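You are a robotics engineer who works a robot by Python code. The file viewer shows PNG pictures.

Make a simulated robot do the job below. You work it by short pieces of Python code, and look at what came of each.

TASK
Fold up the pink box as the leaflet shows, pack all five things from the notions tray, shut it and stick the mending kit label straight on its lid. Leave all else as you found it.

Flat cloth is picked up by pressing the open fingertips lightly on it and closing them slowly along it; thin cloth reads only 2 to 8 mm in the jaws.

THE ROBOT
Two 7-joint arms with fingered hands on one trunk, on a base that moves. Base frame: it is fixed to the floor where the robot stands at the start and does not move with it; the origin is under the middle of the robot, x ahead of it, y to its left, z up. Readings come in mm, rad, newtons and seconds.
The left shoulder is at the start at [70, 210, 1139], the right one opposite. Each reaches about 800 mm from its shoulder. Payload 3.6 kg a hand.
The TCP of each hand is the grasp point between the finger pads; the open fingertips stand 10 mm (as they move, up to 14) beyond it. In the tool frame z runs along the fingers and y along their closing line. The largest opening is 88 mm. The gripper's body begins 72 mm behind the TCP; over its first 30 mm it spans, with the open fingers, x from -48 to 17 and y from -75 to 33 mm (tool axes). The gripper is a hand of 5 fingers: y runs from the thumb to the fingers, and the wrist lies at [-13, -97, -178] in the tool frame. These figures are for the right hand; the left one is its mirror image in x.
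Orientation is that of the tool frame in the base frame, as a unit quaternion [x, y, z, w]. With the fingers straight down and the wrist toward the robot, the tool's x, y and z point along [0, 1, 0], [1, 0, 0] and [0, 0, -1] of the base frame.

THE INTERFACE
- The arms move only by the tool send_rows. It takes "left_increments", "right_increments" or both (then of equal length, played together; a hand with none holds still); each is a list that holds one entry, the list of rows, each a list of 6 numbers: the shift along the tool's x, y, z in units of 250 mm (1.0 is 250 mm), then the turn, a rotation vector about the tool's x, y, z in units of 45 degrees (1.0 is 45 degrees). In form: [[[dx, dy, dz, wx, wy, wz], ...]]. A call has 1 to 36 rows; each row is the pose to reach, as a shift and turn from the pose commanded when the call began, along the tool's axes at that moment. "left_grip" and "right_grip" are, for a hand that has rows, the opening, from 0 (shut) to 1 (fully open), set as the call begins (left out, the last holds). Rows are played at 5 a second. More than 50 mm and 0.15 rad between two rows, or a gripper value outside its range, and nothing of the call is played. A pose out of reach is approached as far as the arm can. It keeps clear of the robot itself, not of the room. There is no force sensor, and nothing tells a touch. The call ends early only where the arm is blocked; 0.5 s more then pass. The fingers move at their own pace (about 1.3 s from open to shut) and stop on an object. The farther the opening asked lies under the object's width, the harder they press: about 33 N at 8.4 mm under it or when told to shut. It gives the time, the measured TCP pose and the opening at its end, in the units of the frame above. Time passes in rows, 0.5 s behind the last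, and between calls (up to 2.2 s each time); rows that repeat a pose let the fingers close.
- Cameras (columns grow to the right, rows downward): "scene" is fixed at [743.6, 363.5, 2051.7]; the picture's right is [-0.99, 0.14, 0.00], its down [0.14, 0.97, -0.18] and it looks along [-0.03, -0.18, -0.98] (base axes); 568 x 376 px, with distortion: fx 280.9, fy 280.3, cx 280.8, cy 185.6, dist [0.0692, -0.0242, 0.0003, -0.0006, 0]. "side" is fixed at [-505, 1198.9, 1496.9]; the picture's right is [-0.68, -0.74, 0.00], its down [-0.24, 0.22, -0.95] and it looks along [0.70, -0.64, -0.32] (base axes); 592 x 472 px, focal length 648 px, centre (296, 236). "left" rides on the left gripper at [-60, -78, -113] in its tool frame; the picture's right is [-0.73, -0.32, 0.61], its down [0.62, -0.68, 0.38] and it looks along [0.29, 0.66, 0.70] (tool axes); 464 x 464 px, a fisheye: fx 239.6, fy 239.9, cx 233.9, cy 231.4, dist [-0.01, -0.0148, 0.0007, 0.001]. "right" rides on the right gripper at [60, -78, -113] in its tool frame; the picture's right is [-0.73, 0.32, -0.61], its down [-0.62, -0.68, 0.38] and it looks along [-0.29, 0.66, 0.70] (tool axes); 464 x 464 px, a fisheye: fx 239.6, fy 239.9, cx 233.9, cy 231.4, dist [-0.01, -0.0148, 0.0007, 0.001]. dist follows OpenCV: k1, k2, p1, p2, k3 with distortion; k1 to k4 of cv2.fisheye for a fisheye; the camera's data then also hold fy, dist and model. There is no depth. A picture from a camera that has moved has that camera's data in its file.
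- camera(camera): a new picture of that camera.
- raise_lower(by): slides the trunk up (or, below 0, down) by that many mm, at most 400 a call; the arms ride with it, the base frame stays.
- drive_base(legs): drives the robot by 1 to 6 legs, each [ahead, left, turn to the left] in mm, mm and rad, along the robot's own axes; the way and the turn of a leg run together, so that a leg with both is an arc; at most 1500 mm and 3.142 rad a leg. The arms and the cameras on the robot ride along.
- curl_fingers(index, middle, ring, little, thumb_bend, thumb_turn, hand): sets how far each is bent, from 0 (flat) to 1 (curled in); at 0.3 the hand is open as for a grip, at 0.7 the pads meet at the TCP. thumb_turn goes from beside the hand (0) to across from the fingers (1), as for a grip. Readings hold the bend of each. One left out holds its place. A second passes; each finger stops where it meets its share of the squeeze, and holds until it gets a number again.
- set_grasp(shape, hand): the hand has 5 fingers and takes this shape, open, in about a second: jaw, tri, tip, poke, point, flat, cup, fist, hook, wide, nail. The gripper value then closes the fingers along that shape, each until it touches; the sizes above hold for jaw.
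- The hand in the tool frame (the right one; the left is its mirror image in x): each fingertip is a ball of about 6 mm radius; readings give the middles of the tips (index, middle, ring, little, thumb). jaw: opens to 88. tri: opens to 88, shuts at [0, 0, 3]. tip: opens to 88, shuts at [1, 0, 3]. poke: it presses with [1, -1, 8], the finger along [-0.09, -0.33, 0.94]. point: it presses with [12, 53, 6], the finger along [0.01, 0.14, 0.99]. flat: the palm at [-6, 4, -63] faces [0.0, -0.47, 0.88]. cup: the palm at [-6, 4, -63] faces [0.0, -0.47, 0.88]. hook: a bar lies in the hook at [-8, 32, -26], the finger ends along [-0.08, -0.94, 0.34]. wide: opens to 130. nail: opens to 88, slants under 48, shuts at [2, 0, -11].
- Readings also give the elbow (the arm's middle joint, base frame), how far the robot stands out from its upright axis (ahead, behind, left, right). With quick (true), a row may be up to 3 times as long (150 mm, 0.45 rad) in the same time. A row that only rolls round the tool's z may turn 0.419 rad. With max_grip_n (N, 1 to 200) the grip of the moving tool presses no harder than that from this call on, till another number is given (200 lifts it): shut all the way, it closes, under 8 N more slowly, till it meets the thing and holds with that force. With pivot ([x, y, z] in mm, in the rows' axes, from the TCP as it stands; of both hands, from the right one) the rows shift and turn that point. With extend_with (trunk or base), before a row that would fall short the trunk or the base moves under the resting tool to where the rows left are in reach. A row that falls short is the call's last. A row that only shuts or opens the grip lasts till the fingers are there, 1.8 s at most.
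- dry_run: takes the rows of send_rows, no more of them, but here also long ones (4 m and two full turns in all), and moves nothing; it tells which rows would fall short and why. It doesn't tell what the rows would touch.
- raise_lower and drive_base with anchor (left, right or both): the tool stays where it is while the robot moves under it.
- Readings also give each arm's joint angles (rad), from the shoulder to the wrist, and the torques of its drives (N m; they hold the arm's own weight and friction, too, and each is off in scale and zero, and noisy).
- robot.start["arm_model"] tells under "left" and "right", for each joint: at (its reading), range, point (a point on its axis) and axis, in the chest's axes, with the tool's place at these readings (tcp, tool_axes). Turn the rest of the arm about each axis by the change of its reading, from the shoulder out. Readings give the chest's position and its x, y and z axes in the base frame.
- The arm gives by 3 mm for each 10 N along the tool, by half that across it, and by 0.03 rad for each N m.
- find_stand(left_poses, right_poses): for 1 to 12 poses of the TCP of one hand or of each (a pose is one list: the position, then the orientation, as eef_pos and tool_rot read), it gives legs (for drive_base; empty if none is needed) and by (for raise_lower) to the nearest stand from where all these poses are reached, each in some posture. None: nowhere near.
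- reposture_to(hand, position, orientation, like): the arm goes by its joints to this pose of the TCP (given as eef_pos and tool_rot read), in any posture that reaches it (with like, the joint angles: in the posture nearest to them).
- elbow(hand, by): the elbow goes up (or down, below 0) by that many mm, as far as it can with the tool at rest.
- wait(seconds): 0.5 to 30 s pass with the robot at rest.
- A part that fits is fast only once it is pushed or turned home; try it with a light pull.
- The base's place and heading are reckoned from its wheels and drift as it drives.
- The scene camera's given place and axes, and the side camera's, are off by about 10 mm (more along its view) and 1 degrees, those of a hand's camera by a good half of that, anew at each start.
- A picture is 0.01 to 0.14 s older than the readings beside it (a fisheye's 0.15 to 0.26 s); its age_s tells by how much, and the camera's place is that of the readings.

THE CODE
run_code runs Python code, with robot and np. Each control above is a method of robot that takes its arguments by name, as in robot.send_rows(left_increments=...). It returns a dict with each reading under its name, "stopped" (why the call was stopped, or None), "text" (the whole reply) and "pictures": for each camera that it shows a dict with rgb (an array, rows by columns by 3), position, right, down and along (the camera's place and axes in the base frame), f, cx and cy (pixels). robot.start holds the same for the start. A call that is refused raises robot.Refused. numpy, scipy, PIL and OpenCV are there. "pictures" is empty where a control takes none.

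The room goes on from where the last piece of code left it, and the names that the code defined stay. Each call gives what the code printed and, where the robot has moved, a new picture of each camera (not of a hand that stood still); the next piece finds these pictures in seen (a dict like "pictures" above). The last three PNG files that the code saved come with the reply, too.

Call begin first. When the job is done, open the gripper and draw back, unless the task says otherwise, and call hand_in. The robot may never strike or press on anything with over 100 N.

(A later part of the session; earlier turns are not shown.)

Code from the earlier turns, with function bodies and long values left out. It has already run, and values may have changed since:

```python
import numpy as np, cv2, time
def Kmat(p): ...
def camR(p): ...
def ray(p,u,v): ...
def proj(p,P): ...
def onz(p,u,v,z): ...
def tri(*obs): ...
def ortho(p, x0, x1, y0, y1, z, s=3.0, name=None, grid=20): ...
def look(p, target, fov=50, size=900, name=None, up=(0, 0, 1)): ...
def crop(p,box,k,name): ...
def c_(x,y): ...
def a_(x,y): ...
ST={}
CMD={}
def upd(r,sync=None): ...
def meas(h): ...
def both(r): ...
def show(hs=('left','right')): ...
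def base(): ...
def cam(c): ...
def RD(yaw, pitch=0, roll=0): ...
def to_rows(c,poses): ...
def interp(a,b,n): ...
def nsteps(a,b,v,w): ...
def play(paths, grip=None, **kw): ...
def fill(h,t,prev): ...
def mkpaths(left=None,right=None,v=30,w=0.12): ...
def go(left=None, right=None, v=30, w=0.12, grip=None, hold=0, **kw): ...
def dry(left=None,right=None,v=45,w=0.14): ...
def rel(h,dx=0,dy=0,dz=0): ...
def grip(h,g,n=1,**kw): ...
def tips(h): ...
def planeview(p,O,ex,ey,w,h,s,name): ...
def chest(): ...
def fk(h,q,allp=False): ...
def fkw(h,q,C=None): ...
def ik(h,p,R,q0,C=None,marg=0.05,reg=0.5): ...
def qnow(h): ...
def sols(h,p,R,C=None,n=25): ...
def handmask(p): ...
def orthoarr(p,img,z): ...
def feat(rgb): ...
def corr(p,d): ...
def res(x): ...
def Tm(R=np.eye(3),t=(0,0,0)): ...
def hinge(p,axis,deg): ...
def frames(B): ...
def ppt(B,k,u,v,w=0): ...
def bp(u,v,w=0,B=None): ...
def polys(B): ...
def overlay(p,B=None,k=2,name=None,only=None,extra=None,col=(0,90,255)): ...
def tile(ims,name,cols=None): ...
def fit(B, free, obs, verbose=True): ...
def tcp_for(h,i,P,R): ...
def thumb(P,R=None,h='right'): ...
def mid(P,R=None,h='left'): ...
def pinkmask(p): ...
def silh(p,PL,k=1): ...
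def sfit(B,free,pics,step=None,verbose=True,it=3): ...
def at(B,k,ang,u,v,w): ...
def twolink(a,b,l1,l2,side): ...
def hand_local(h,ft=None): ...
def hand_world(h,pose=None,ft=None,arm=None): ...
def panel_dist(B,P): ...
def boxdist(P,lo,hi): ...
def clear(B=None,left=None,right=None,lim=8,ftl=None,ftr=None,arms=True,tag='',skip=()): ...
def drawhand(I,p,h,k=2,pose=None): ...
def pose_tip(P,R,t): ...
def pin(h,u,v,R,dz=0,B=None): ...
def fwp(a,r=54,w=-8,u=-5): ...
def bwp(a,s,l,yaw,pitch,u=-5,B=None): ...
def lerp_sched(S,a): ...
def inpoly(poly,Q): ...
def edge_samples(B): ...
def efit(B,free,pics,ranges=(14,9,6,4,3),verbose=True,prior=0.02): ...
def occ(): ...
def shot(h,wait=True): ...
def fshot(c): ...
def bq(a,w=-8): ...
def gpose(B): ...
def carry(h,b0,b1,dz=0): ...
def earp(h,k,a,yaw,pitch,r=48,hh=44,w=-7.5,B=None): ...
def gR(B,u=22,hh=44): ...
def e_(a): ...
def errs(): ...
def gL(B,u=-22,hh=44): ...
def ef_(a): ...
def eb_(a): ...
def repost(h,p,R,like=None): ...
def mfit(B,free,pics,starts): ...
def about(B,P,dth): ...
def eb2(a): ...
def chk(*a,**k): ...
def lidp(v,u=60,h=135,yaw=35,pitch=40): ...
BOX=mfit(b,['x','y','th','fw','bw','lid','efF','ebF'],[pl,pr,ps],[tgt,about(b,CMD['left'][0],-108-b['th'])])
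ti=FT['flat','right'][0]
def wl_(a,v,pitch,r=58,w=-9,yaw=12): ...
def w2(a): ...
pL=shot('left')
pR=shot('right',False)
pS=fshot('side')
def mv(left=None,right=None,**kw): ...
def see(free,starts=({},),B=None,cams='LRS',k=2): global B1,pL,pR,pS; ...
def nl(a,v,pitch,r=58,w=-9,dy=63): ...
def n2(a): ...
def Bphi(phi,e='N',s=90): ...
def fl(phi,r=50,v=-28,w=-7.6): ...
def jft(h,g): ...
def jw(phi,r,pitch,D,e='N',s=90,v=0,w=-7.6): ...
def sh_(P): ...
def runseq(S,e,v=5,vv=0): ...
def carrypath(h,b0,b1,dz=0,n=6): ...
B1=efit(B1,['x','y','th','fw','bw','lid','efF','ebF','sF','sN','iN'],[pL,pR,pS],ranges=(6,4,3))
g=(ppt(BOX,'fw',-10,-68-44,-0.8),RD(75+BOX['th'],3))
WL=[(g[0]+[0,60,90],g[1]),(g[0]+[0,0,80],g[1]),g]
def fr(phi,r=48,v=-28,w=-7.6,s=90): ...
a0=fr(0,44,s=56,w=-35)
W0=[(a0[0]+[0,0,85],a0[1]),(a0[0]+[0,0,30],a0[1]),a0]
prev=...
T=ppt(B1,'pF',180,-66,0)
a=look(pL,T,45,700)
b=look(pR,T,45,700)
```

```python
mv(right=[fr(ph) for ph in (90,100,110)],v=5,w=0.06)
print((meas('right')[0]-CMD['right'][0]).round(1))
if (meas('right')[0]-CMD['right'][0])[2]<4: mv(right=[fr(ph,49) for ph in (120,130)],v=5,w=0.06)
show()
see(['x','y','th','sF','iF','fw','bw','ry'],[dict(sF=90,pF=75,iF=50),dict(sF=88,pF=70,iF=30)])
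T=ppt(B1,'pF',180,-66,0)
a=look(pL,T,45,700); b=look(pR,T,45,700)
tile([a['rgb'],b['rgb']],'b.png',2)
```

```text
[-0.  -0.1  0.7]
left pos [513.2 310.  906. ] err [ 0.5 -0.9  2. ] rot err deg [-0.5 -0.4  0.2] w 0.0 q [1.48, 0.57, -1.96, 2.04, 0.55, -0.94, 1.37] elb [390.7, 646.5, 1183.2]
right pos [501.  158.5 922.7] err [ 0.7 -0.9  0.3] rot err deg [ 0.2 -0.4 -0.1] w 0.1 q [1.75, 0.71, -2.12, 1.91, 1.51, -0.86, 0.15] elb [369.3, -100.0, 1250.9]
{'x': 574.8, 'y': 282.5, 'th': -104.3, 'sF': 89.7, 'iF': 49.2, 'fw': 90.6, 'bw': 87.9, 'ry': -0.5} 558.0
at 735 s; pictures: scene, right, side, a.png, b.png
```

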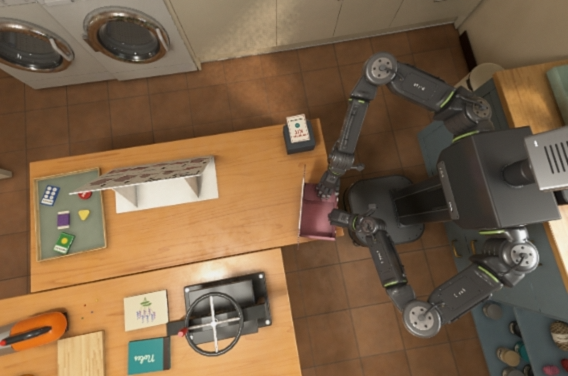

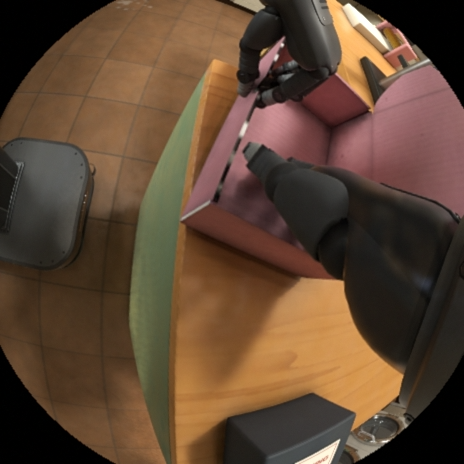

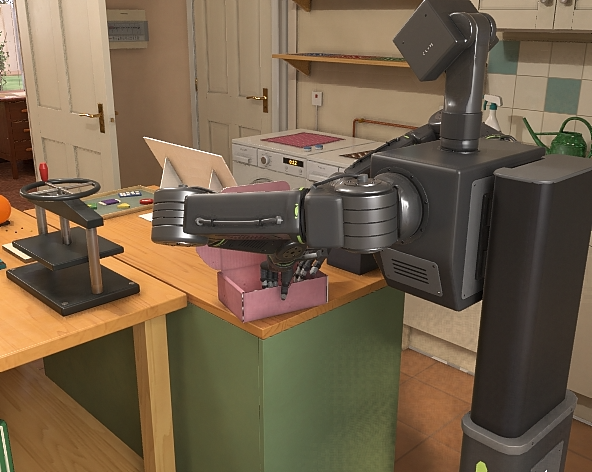

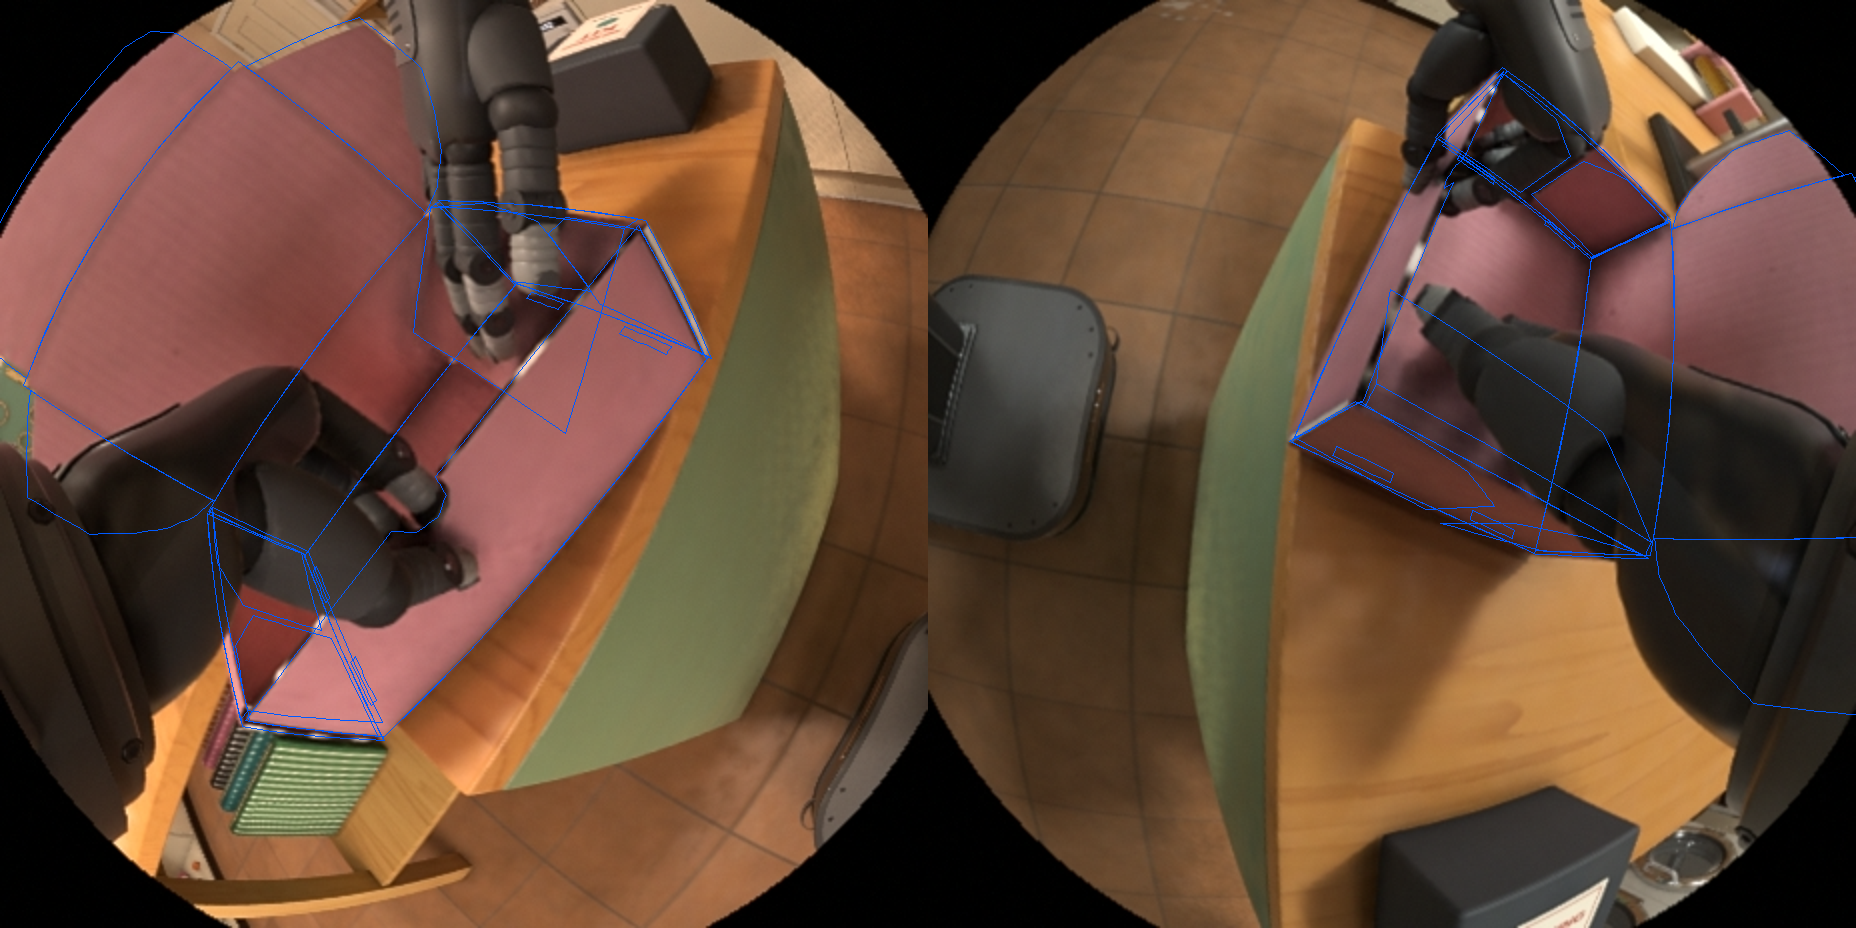

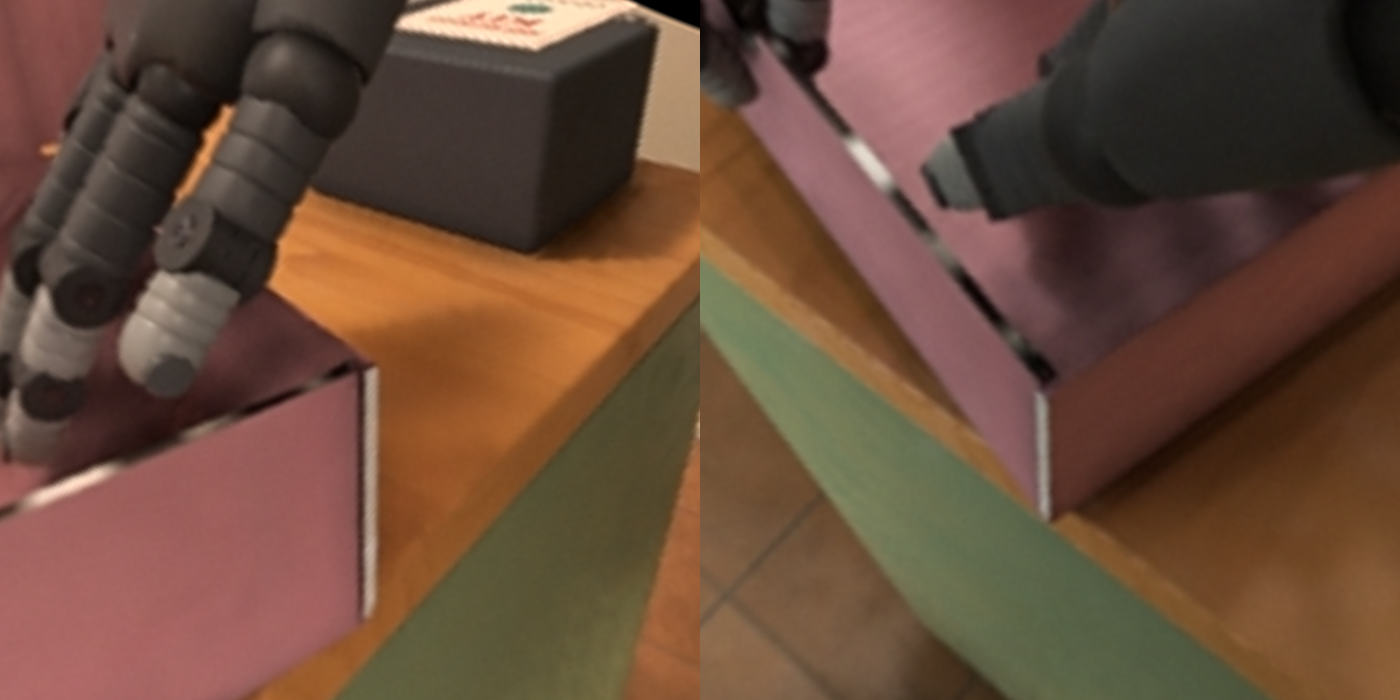

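```python
W=[fr(110,49),fr(90,49),fr(75,49),fr(60,49),fr(40,49),(fr(40,49)[0]+np.array([-18,-50,25]),fr(40,49)[1])]
if mv(right=W,v=8,w=0.08):
    upd(robot.set_grasp(shape='jaw',hand='right'))
    see(['x','y','th','sF','iF','fw'],[dict(sF=65,pF=50,iF=28),dict(sF=60,pF=45,iF=25),dict(sF=80,pF=60,iF=35)])
BOX.update({k:B1[k] for k in ('x','y','th','fw')})
SEQF=[(78,44,32,100,65,-22),(78,44,32,100,65,-7.6),(80,44,32,100,90,-7.6),(95,44,28,90,90,-7.6),(110,44,22,72,90,-7.6),(122,45,17,59,90,-7.6),(135,47,12,54,90,-7.6),(148,50,6,48,90,-7.6),(158,53,1,43,90,-7.6)]
for ph,r,pt,D,s,w in SEQF:
    pose,g,f=jw(ph,r,pt,D,'F',s,0,w); q=sh_(pose[0]+pose[1].apply(f))
    clear(Bphi(ph,'F',s),right=pose,ftr=f,skip=('fw',),tag=f'{ph} g={g:.2f} mid {q[1].round(0)} th {q[4].round(0)}')
d=dry(right=[jw(ph,r,pt,D,'F',s,0,w)[0] for ph,r,pt,D,s,w in SEQF])
```

```text
{'x': 575.8, 'y': 284.7, 'th': -104.4, 'sF': 65.8, 'iF': 34.2, 'fw': 90.5} 683.0
78 g=1.00 mid [112.  -0. 114.] th [198.  -9.  63.] hands 106 (ix0/ixT) 
78 g=1.00 mid [104.  -0. 103.] th [189.  -9.  52.] hands 97 (ix1/ixT) R-iF:mdT=0,ixT=1,rgT=3
80 g=1.00 mid [60.  0. 91.] th [146.  -9.  39.] hands 55 (ix1/ixT) R-iF:mdT=0,ixT=1,rgT=3
95 g=0.89 mid [57.  0. 79.] th [137.  -9.  38.] hands 50 (ix1/ixT) R-iF:mdT=0,ixT=0,rgT=3
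110 g=0.68 mid [57.  0. 66.] th [124.  -9.  41.] hands 48 (ix1/ix3) R-efF:thT=8 | R-iF:mdT=0,ixT=0,rgT=2
122 g=0.53 mid [58. -0. 56.] th [115.  -9.  40.] hands 44 (ix1/ix2) R-efF:thT=-1,th2=6 | R-ebF:thT=7 | R-sF:thT=2 | R-iF:ixT=0,mdT=0,rgT=2
135 g=0.48 mid [61. -0. 45.] th [115.  -9.  35.] hands 45 (ix1/ix2) R-efF:thT=-1,th2=5 | R-ebF:thT=7 | R-sF:thT=1,th2=7 | R-iF:ixT=0,mdT=0,rgT=2
148 g=0.41 mid [67.  0. 34.] th [115.  -9.  30.] hands 48 (ix1/ix1) R-efF:thT=-1,th2=4 | R-ebF:thT=7 | R-sF:thT=1,th2=7 | R-iF:ixT=0,mdT=0,rgT=1
158 g=0.35 mid [73.  0. 25.] th [116.  -9.  25.] hands 49 (ix1/ix1) R-efF:thT=0,th2=5 | R-ebF:thT=7 | R-sF:thT=3,th2=8 | R-iF:ixT=0,mdT=0,rgT=1
every row is in reach
right fingertips at the last pose, as now bent (base frame): [[552.0, 245.0, 890.0], [565.0, 242.0, 889.0], [579.0, 239.0, 892.0], [590.0, 232.0, 908.0], [532.0, 147.0, 889.0]]
at 744 s; pictures: scene, right, side, a.png
```

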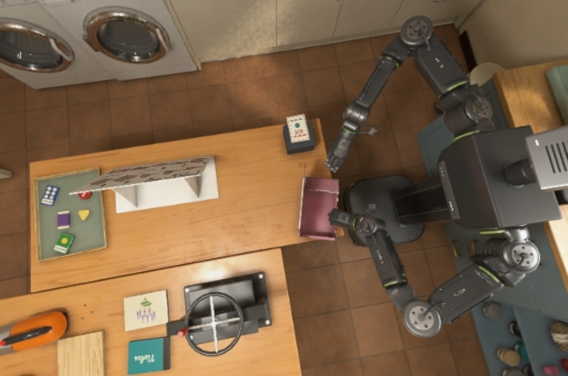

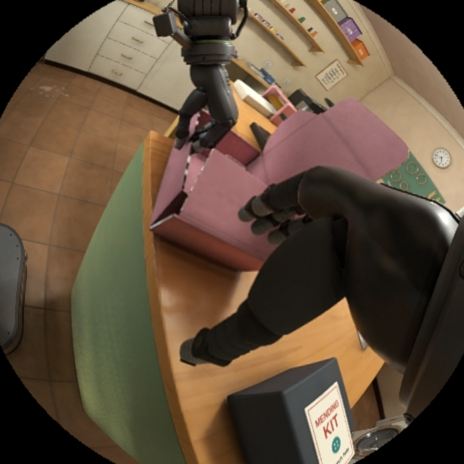

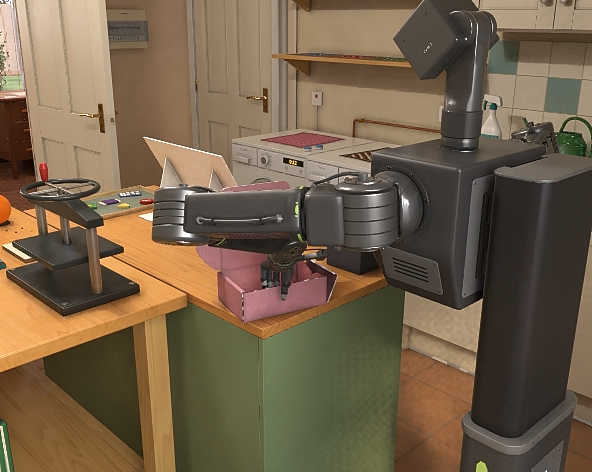

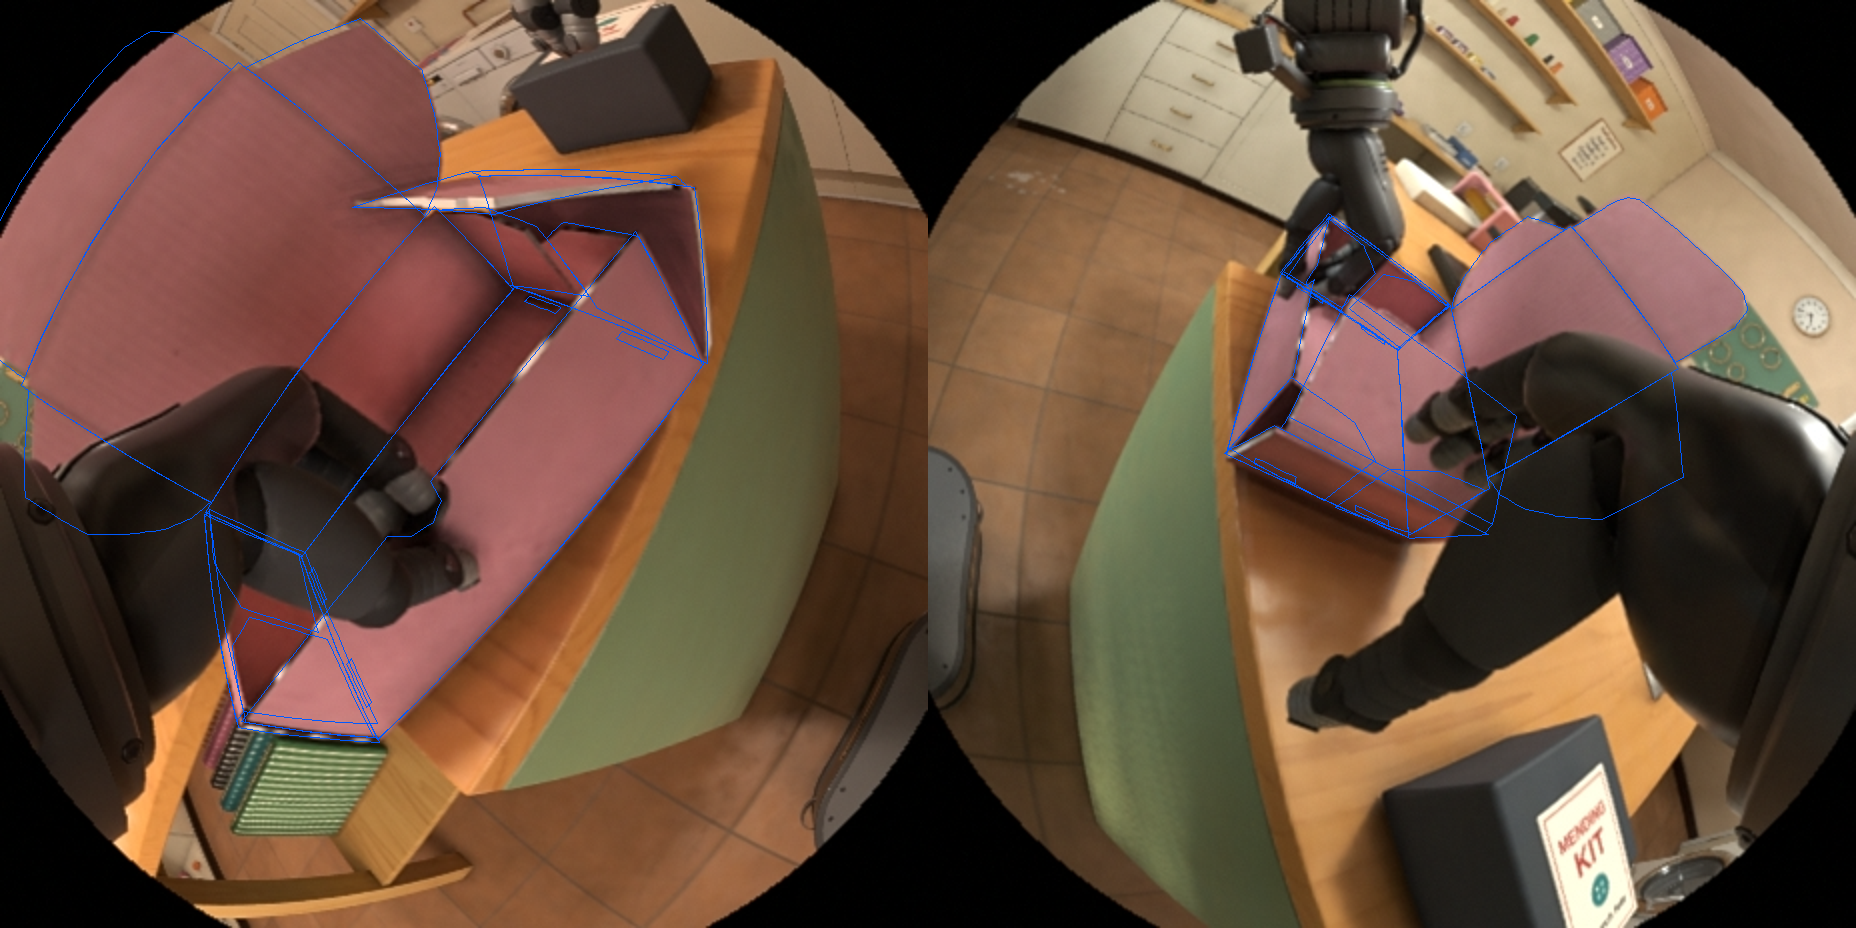

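```python
BOX.update(x=575,y=283.5)
R0=RD(BOX['th']+180,0)
if runseq(SEQF,'F'):
    mv(right=[(bp(96,-8,20),R0)],v=3)
print(sh_(tips('right')).round(1)); show()
see(['x','y','th','sF','fw','ry'],[dict(sF=90,pF=90,iF=70)])
T=ppt(B1,'base',100,0,35)
a=look(pL,T,45,800); b=look(pR,T,70,800)
tile([a['rgb'],b['rgb']],'b.png',2)
```

```text
78 mid [110.7   0.4 112.9] th [197.3  -7.8  62.9] err [ 0.5  0.4 -0.4] g 77.5
78 mid [103.5   0.  102.3] th [190.3  -8.4  52.6] err [-0.4 -1.   0.7] g 77.5
80 mid [59.8  2.  89.2] th [145.2  -7.6  38.6] err [ 0.6  0.1 -1.1] g 78.3
95 mid [57.8  1.9 79.3] th [138.4  -7.8  36.5] err [ 1.2 -1.6  0.4] g 78.5
110 mid [54.4  2.1 69.6] th [124.1  -6.9  40.3] err [1.7 0.2 2. ] g 63.2
122 mid [59.1  0.2 57.6] th [111.2  -8.4  41. ] err [ 0.3 -0.3  0.7] g 44.3
135 mid [58.7 -0.8 45.5] th [111.2 -10.   35.8] err [0.3 1.8 0.4] g 42.1
148 mid [67.5  1.2 33.9] th [112.3  -8.1  30.5] err [ 0.7 -1.5  0.3] g 31.3
158 mid [70.6  0.3 23.4] th [113.   -9.   23.1] err [ 0.2  0.6 -1.2] g 30.5
[[ 74.2 -11.6  15.6]
 [ 73.5   2.9  15.6]
 [ 73.3  16.5  18.4]
 [ 75.3  30.1  29. ]
 [114.9  -6.7  15.4]]
left pos [512.8 310.3 906.4] err [ 0.1 -0.6  2.4] rot err deg [-0.5 -0.3  0.1] w 0.0 q [1.48, 0.57, -1.96, 2.04, 0.55, -0.94, 1.37] elb [387.4, 645.0, 1186.2]
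right pos [545.  192.8 881.8] err [ 1.6  0.3 -1.2] rot err deg [ 0.1  0.1 -0.2] w 29.9 q [1.49, 0.75, -1.97, 1.69, 1.84, -0.54, -0.61] elb [364.1, -106.3, 1187.5]
{'x': 575.2, 'y': 284.2, 'th': -103.7, 'sF': 87.0, 'fw': 90.5, 'ry': -0.1} 507.0
at 760 s; pictures: scene, right, side, a.png, b.png
```

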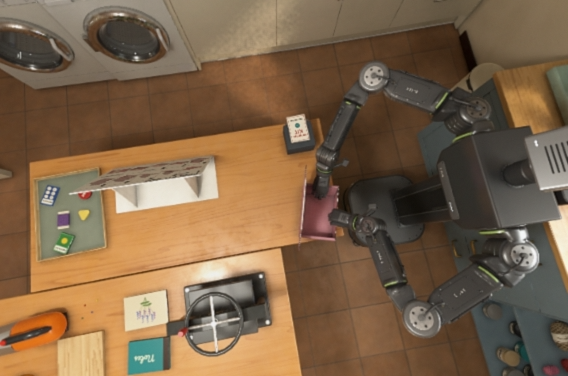

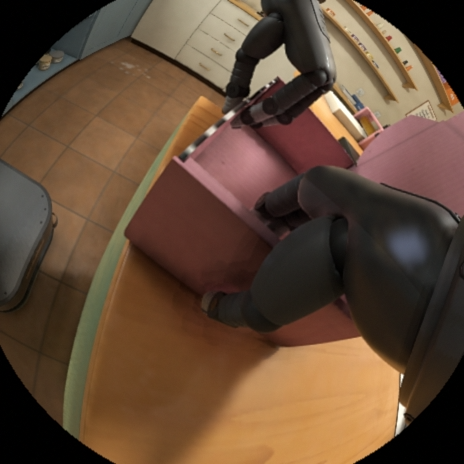

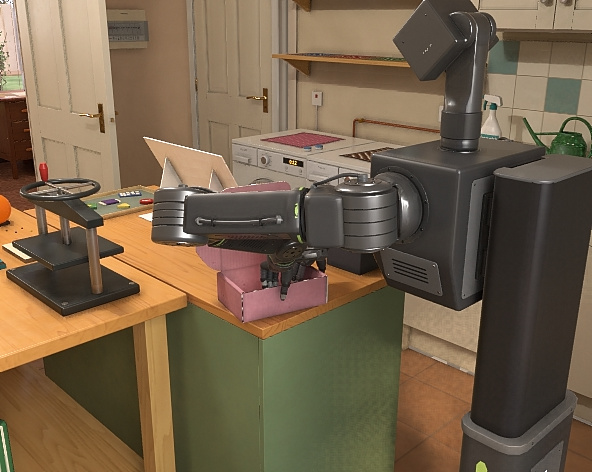

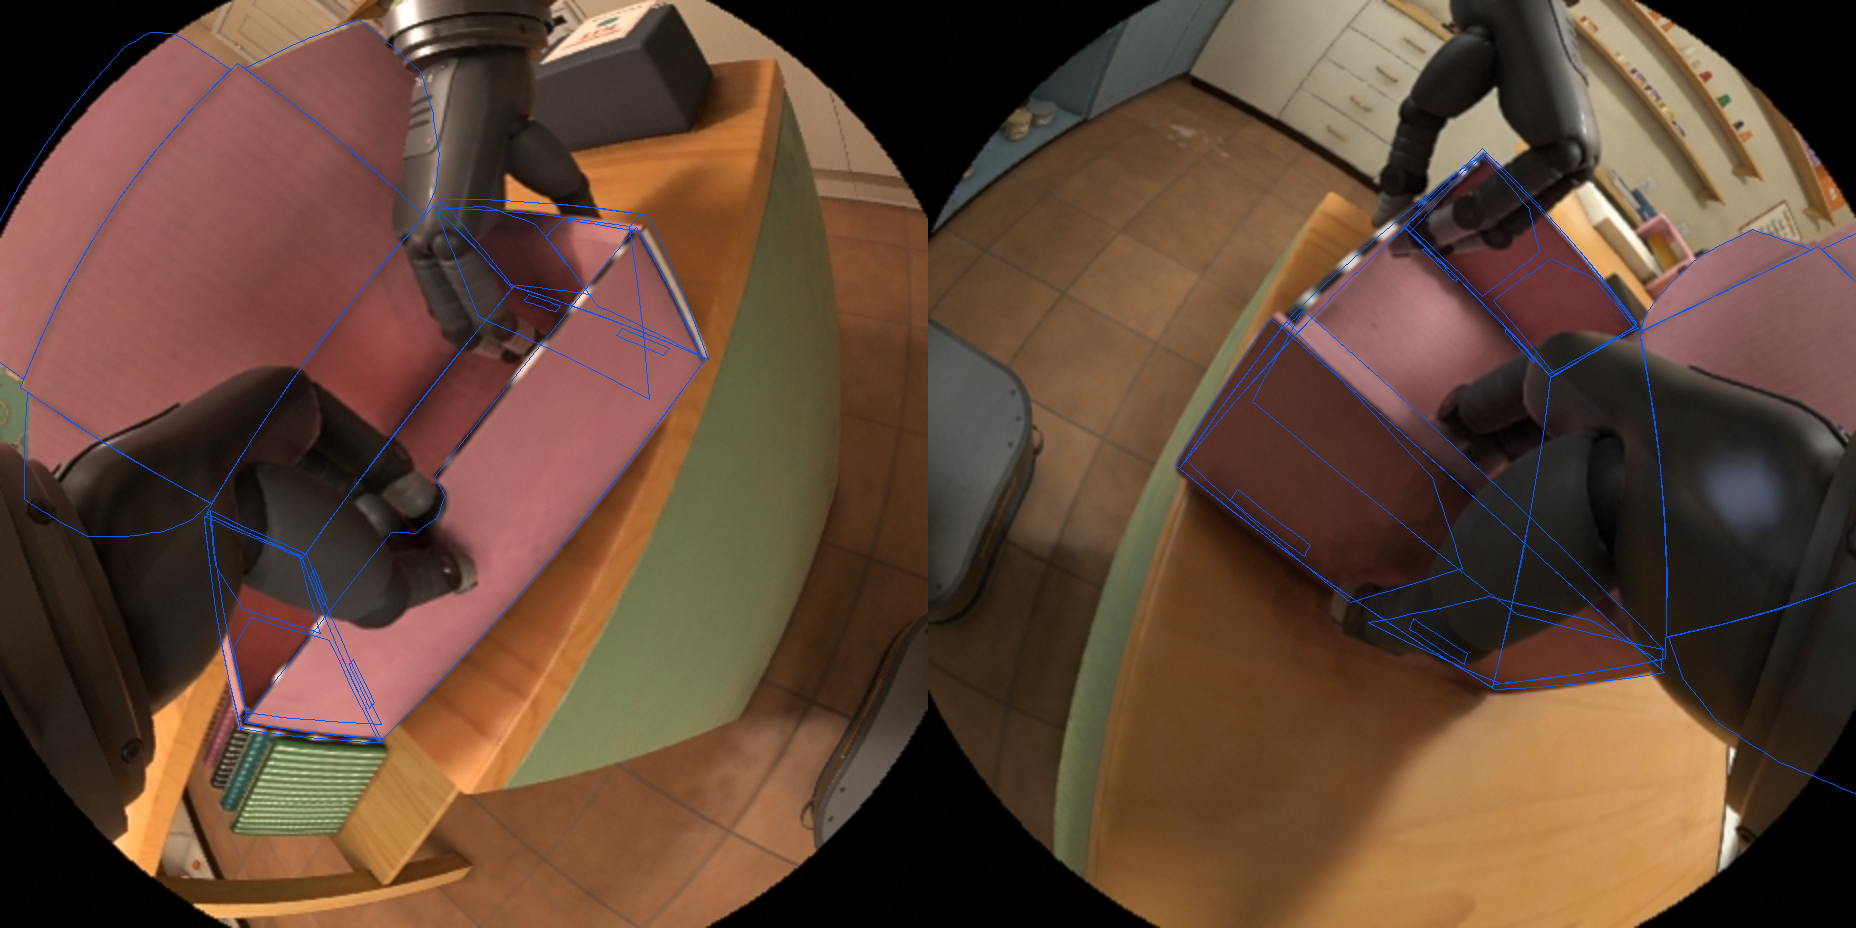

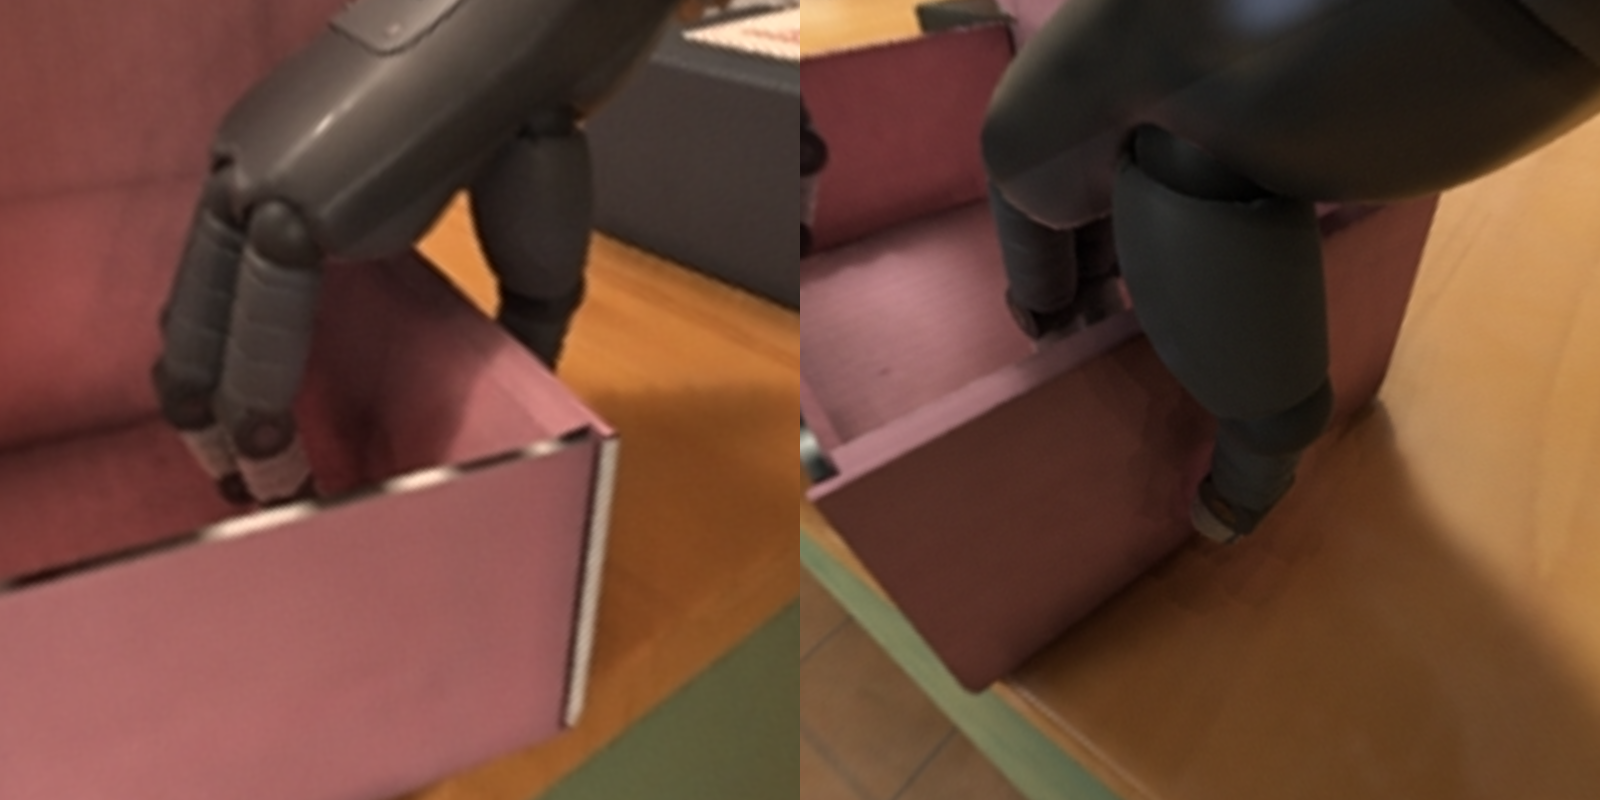

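```python
show()
mv(right=[(bp(100,-8,20),R0)],v=1.5,grip={'right':0.0},max_grip_n=40,hold=5)
print(sh_(tips('right')).round(1),(meas('right')[0]-CMD['right'][0]).round(1),ST['right_grip_width'])
mv(right=[(bp(103,-8,22),R0)],v=1.5,hold=2)
print(sh_(tips('right')).round(1),(meas('right')[0]-CMD['right'][0]).round(1),ST['right_grip_width'])
show()
see(['x','y','th','sF','fw','ry','rx'],[dict(sF=90,pF=90,iF=88)])
T=ppt(B1,'base',100,0,35)
a=look(pL,T,45,800); b=look(pR,T,70,800)
tile([a['rgb'],b['rgb']],'b.png',2)
```

```text
left pos [512.8 310.3 906.4] err [ 0.1 -0.6  2.4] rot err deg [-0.5 -0.4  0.1] w 0.0 q [1.48, 0.57, -1.96, 2.04, 0.55, -0.94, 1.37] elb [387.4, 645.0, 1186.2]
right pos [545.  192.9 881.9] err [ 1.6  0.4 -1.1] rot err deg [ 0.1  0.1 -0.2] w 29.1 q [1.49, 0.75, -1.97, 1.69, 1.84, -0.54, -0.61] elb [364.1, -106.3, 1187.5]
[[ 92.4 -10.5  18.7]
 [ 92.    2.4  18.8]
 [ 90.5  15.2  21. ]
 [ 90.1  27.8  30.1]
 [106.9  -6.6  20. ]] [-0.3 -2.1 -0.5] 13.3
[[ 92.  -11.8  19.4]
 [ 90.8  -0.3  19.4]
 [ 91.7  14.   21.2]
 [ 90.6  26.9  30.8]
 [107.4  -7.5  20.7]] [-0.5  0.6 -1.8] 12.8
left pos [513.6 311.3 906.8] err [0.9 0.4 2.8] rot err deg [-0.3 -0.3  0.4] w 0.0 q [1.48, 0.57, -1.96, 2.04, 0.55, -0.94, 1.37] elb [389.7, 644.1, 1185.9]
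right pos [541.1 186.3 883.2] err [-0.5  0.6 -1.8] rot err deg [0.1 0.1 0.1] w 12.8 q [1.48, 0.78, -1.96, 1.7, 1.84, -0.55, -0.63] elb [355.8, -112.9, 1189.3]
{'x': 575.8, 'y': 285.7, 'th': -103.6, 'sF': 88.0, 'fw': 93.2, 'ry': 0.0, 'rx': 2.3} 535.0
at 764 s; pictures: scene, right, side, a.png, b.png
```

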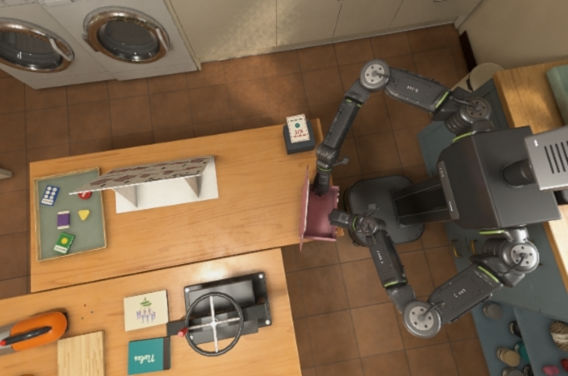

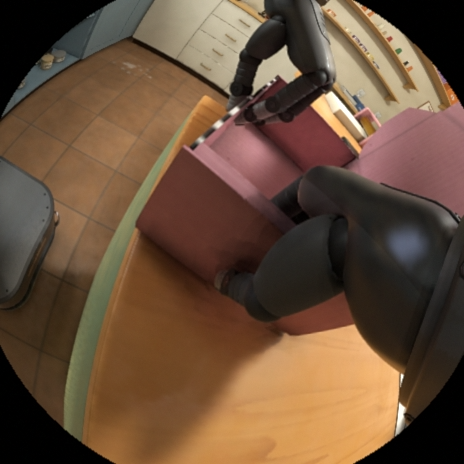

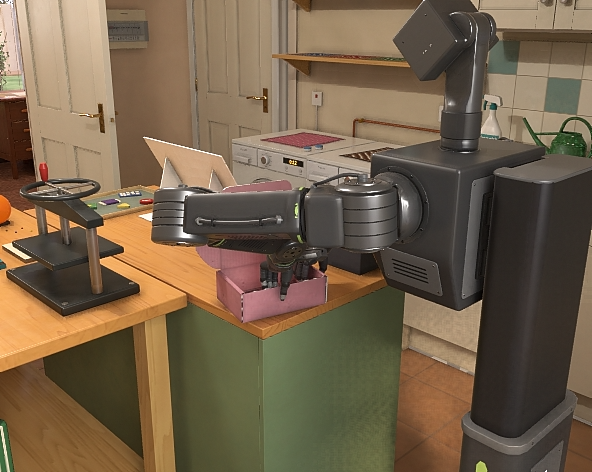

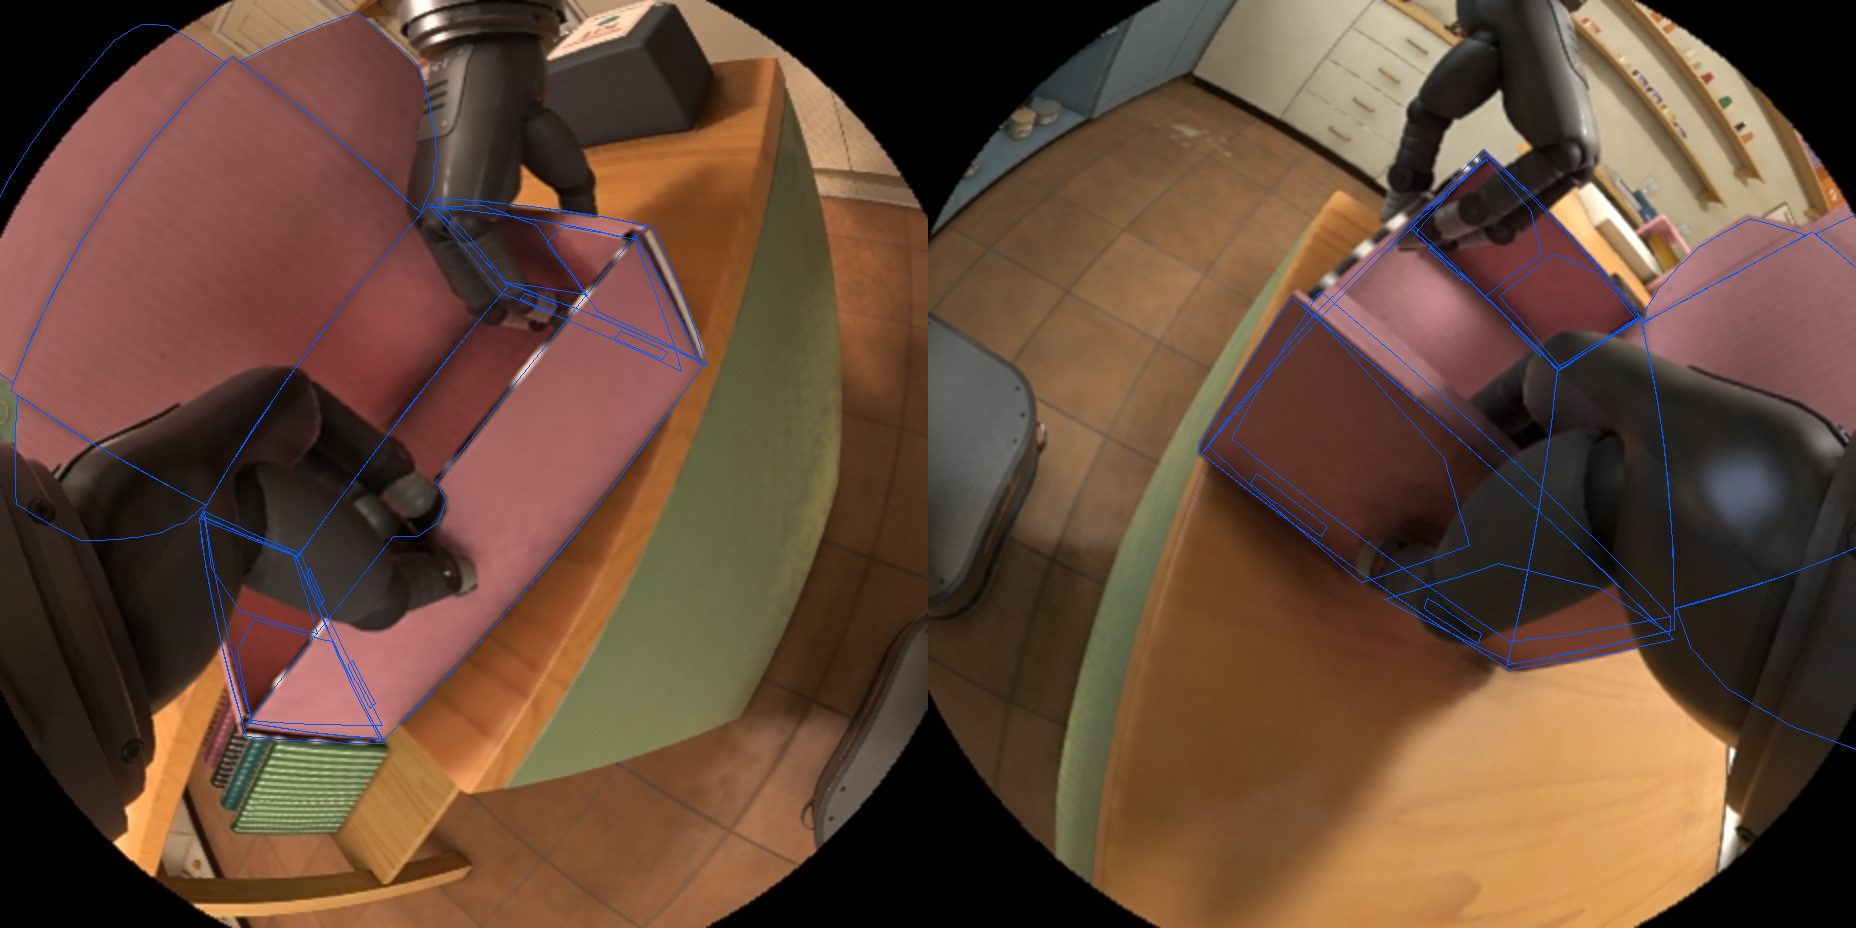

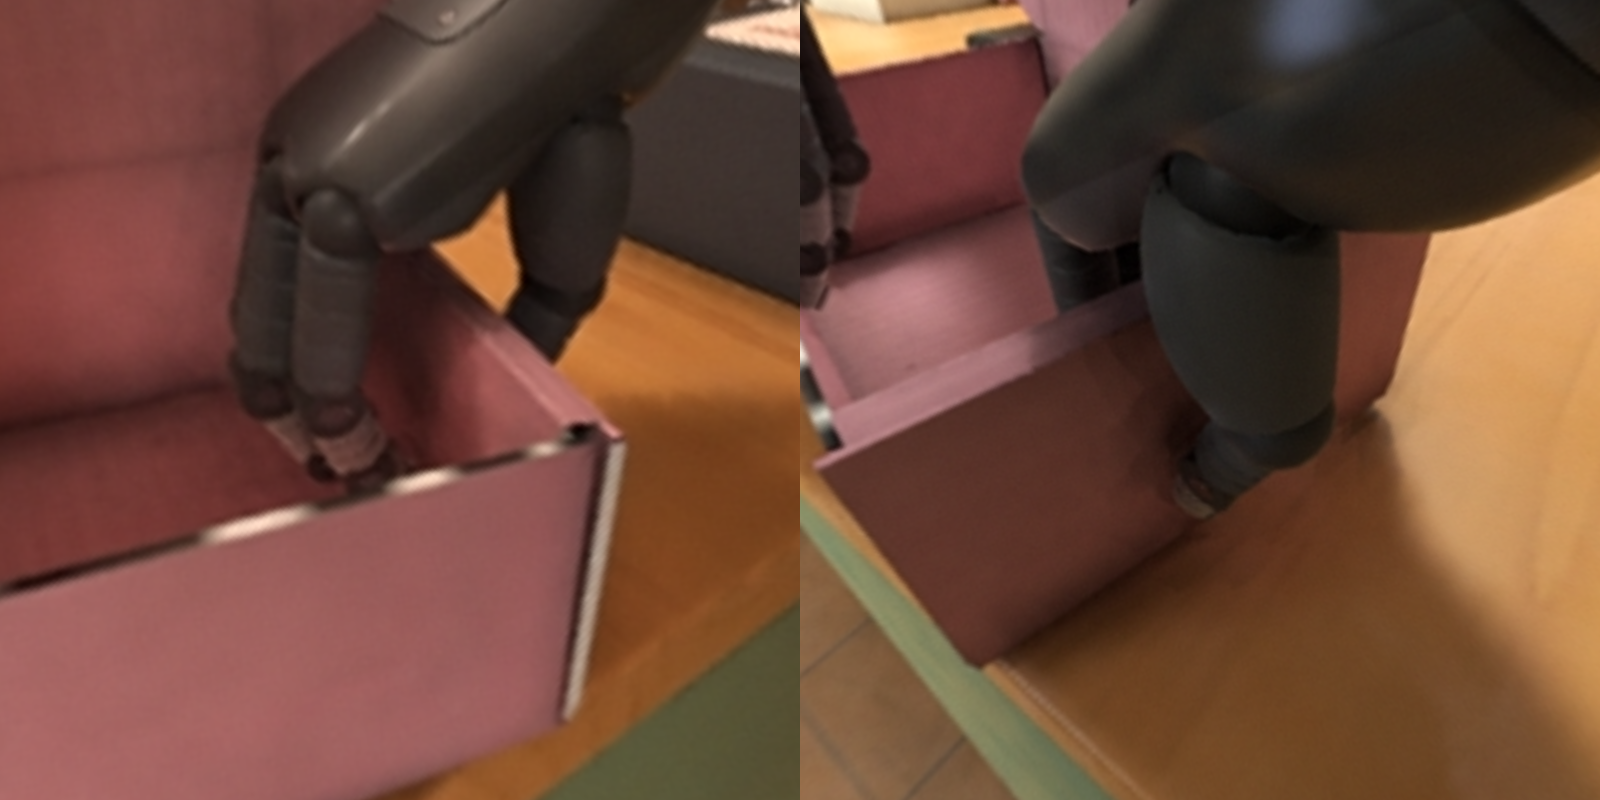

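```python
BOX.update(x=575.5,y=285.0,th=-103.7,sF=90,pF=90,iF=90,efF=90,ebF=90,efN=90,ebN=90)
grip('right',0.3,1)
mv(right=[rel('right',dz=75)],v=12)
grip('left',0.4,1)
mv(left=[rel('left',dz=75)],v=12)
show()
see(['x','y','th','sF','sN','fw','bw','lid'],[{}])
a=look(pL,ppt(B1,'base',100,0,25),50,900); b=look(pR,ppt(B1,'base',-100,0,25),50,900)
tile([a['rgb'],b['rgb']],'b.png',2)
```

```text
left pos [512.8 310.6 979.5] err [ 0.1 -0.3  0.5] rot err deg [-0.4 -0.1  0.1] w 35.0 q [1.62, 0.61, -1.89, 2.13, 0.74, -1.0, 1.3] elb [383.7, 654.6, 1231.6]
right pos [542.7 185.4 959.1] err [ 1.1 -0.3 -0.9] rot err deg [ 0.1  0.1 -0.1] w 25.6 q [1.64, 0.82, -1.95, 1.8, 1.88, -0.65, -0.55] elb [348.4, -124.3, 1231.7]
{'x': 573.9, 'y': 283.6, 'th': -104.3, 'sF': 88.2, 'sN': 86.8, 'fw': 92.4, 'bw': 90.2, 'lid': -3.6} 570.0
at 771 s; pictures: scene, right, left, side, a.png, b.png
```

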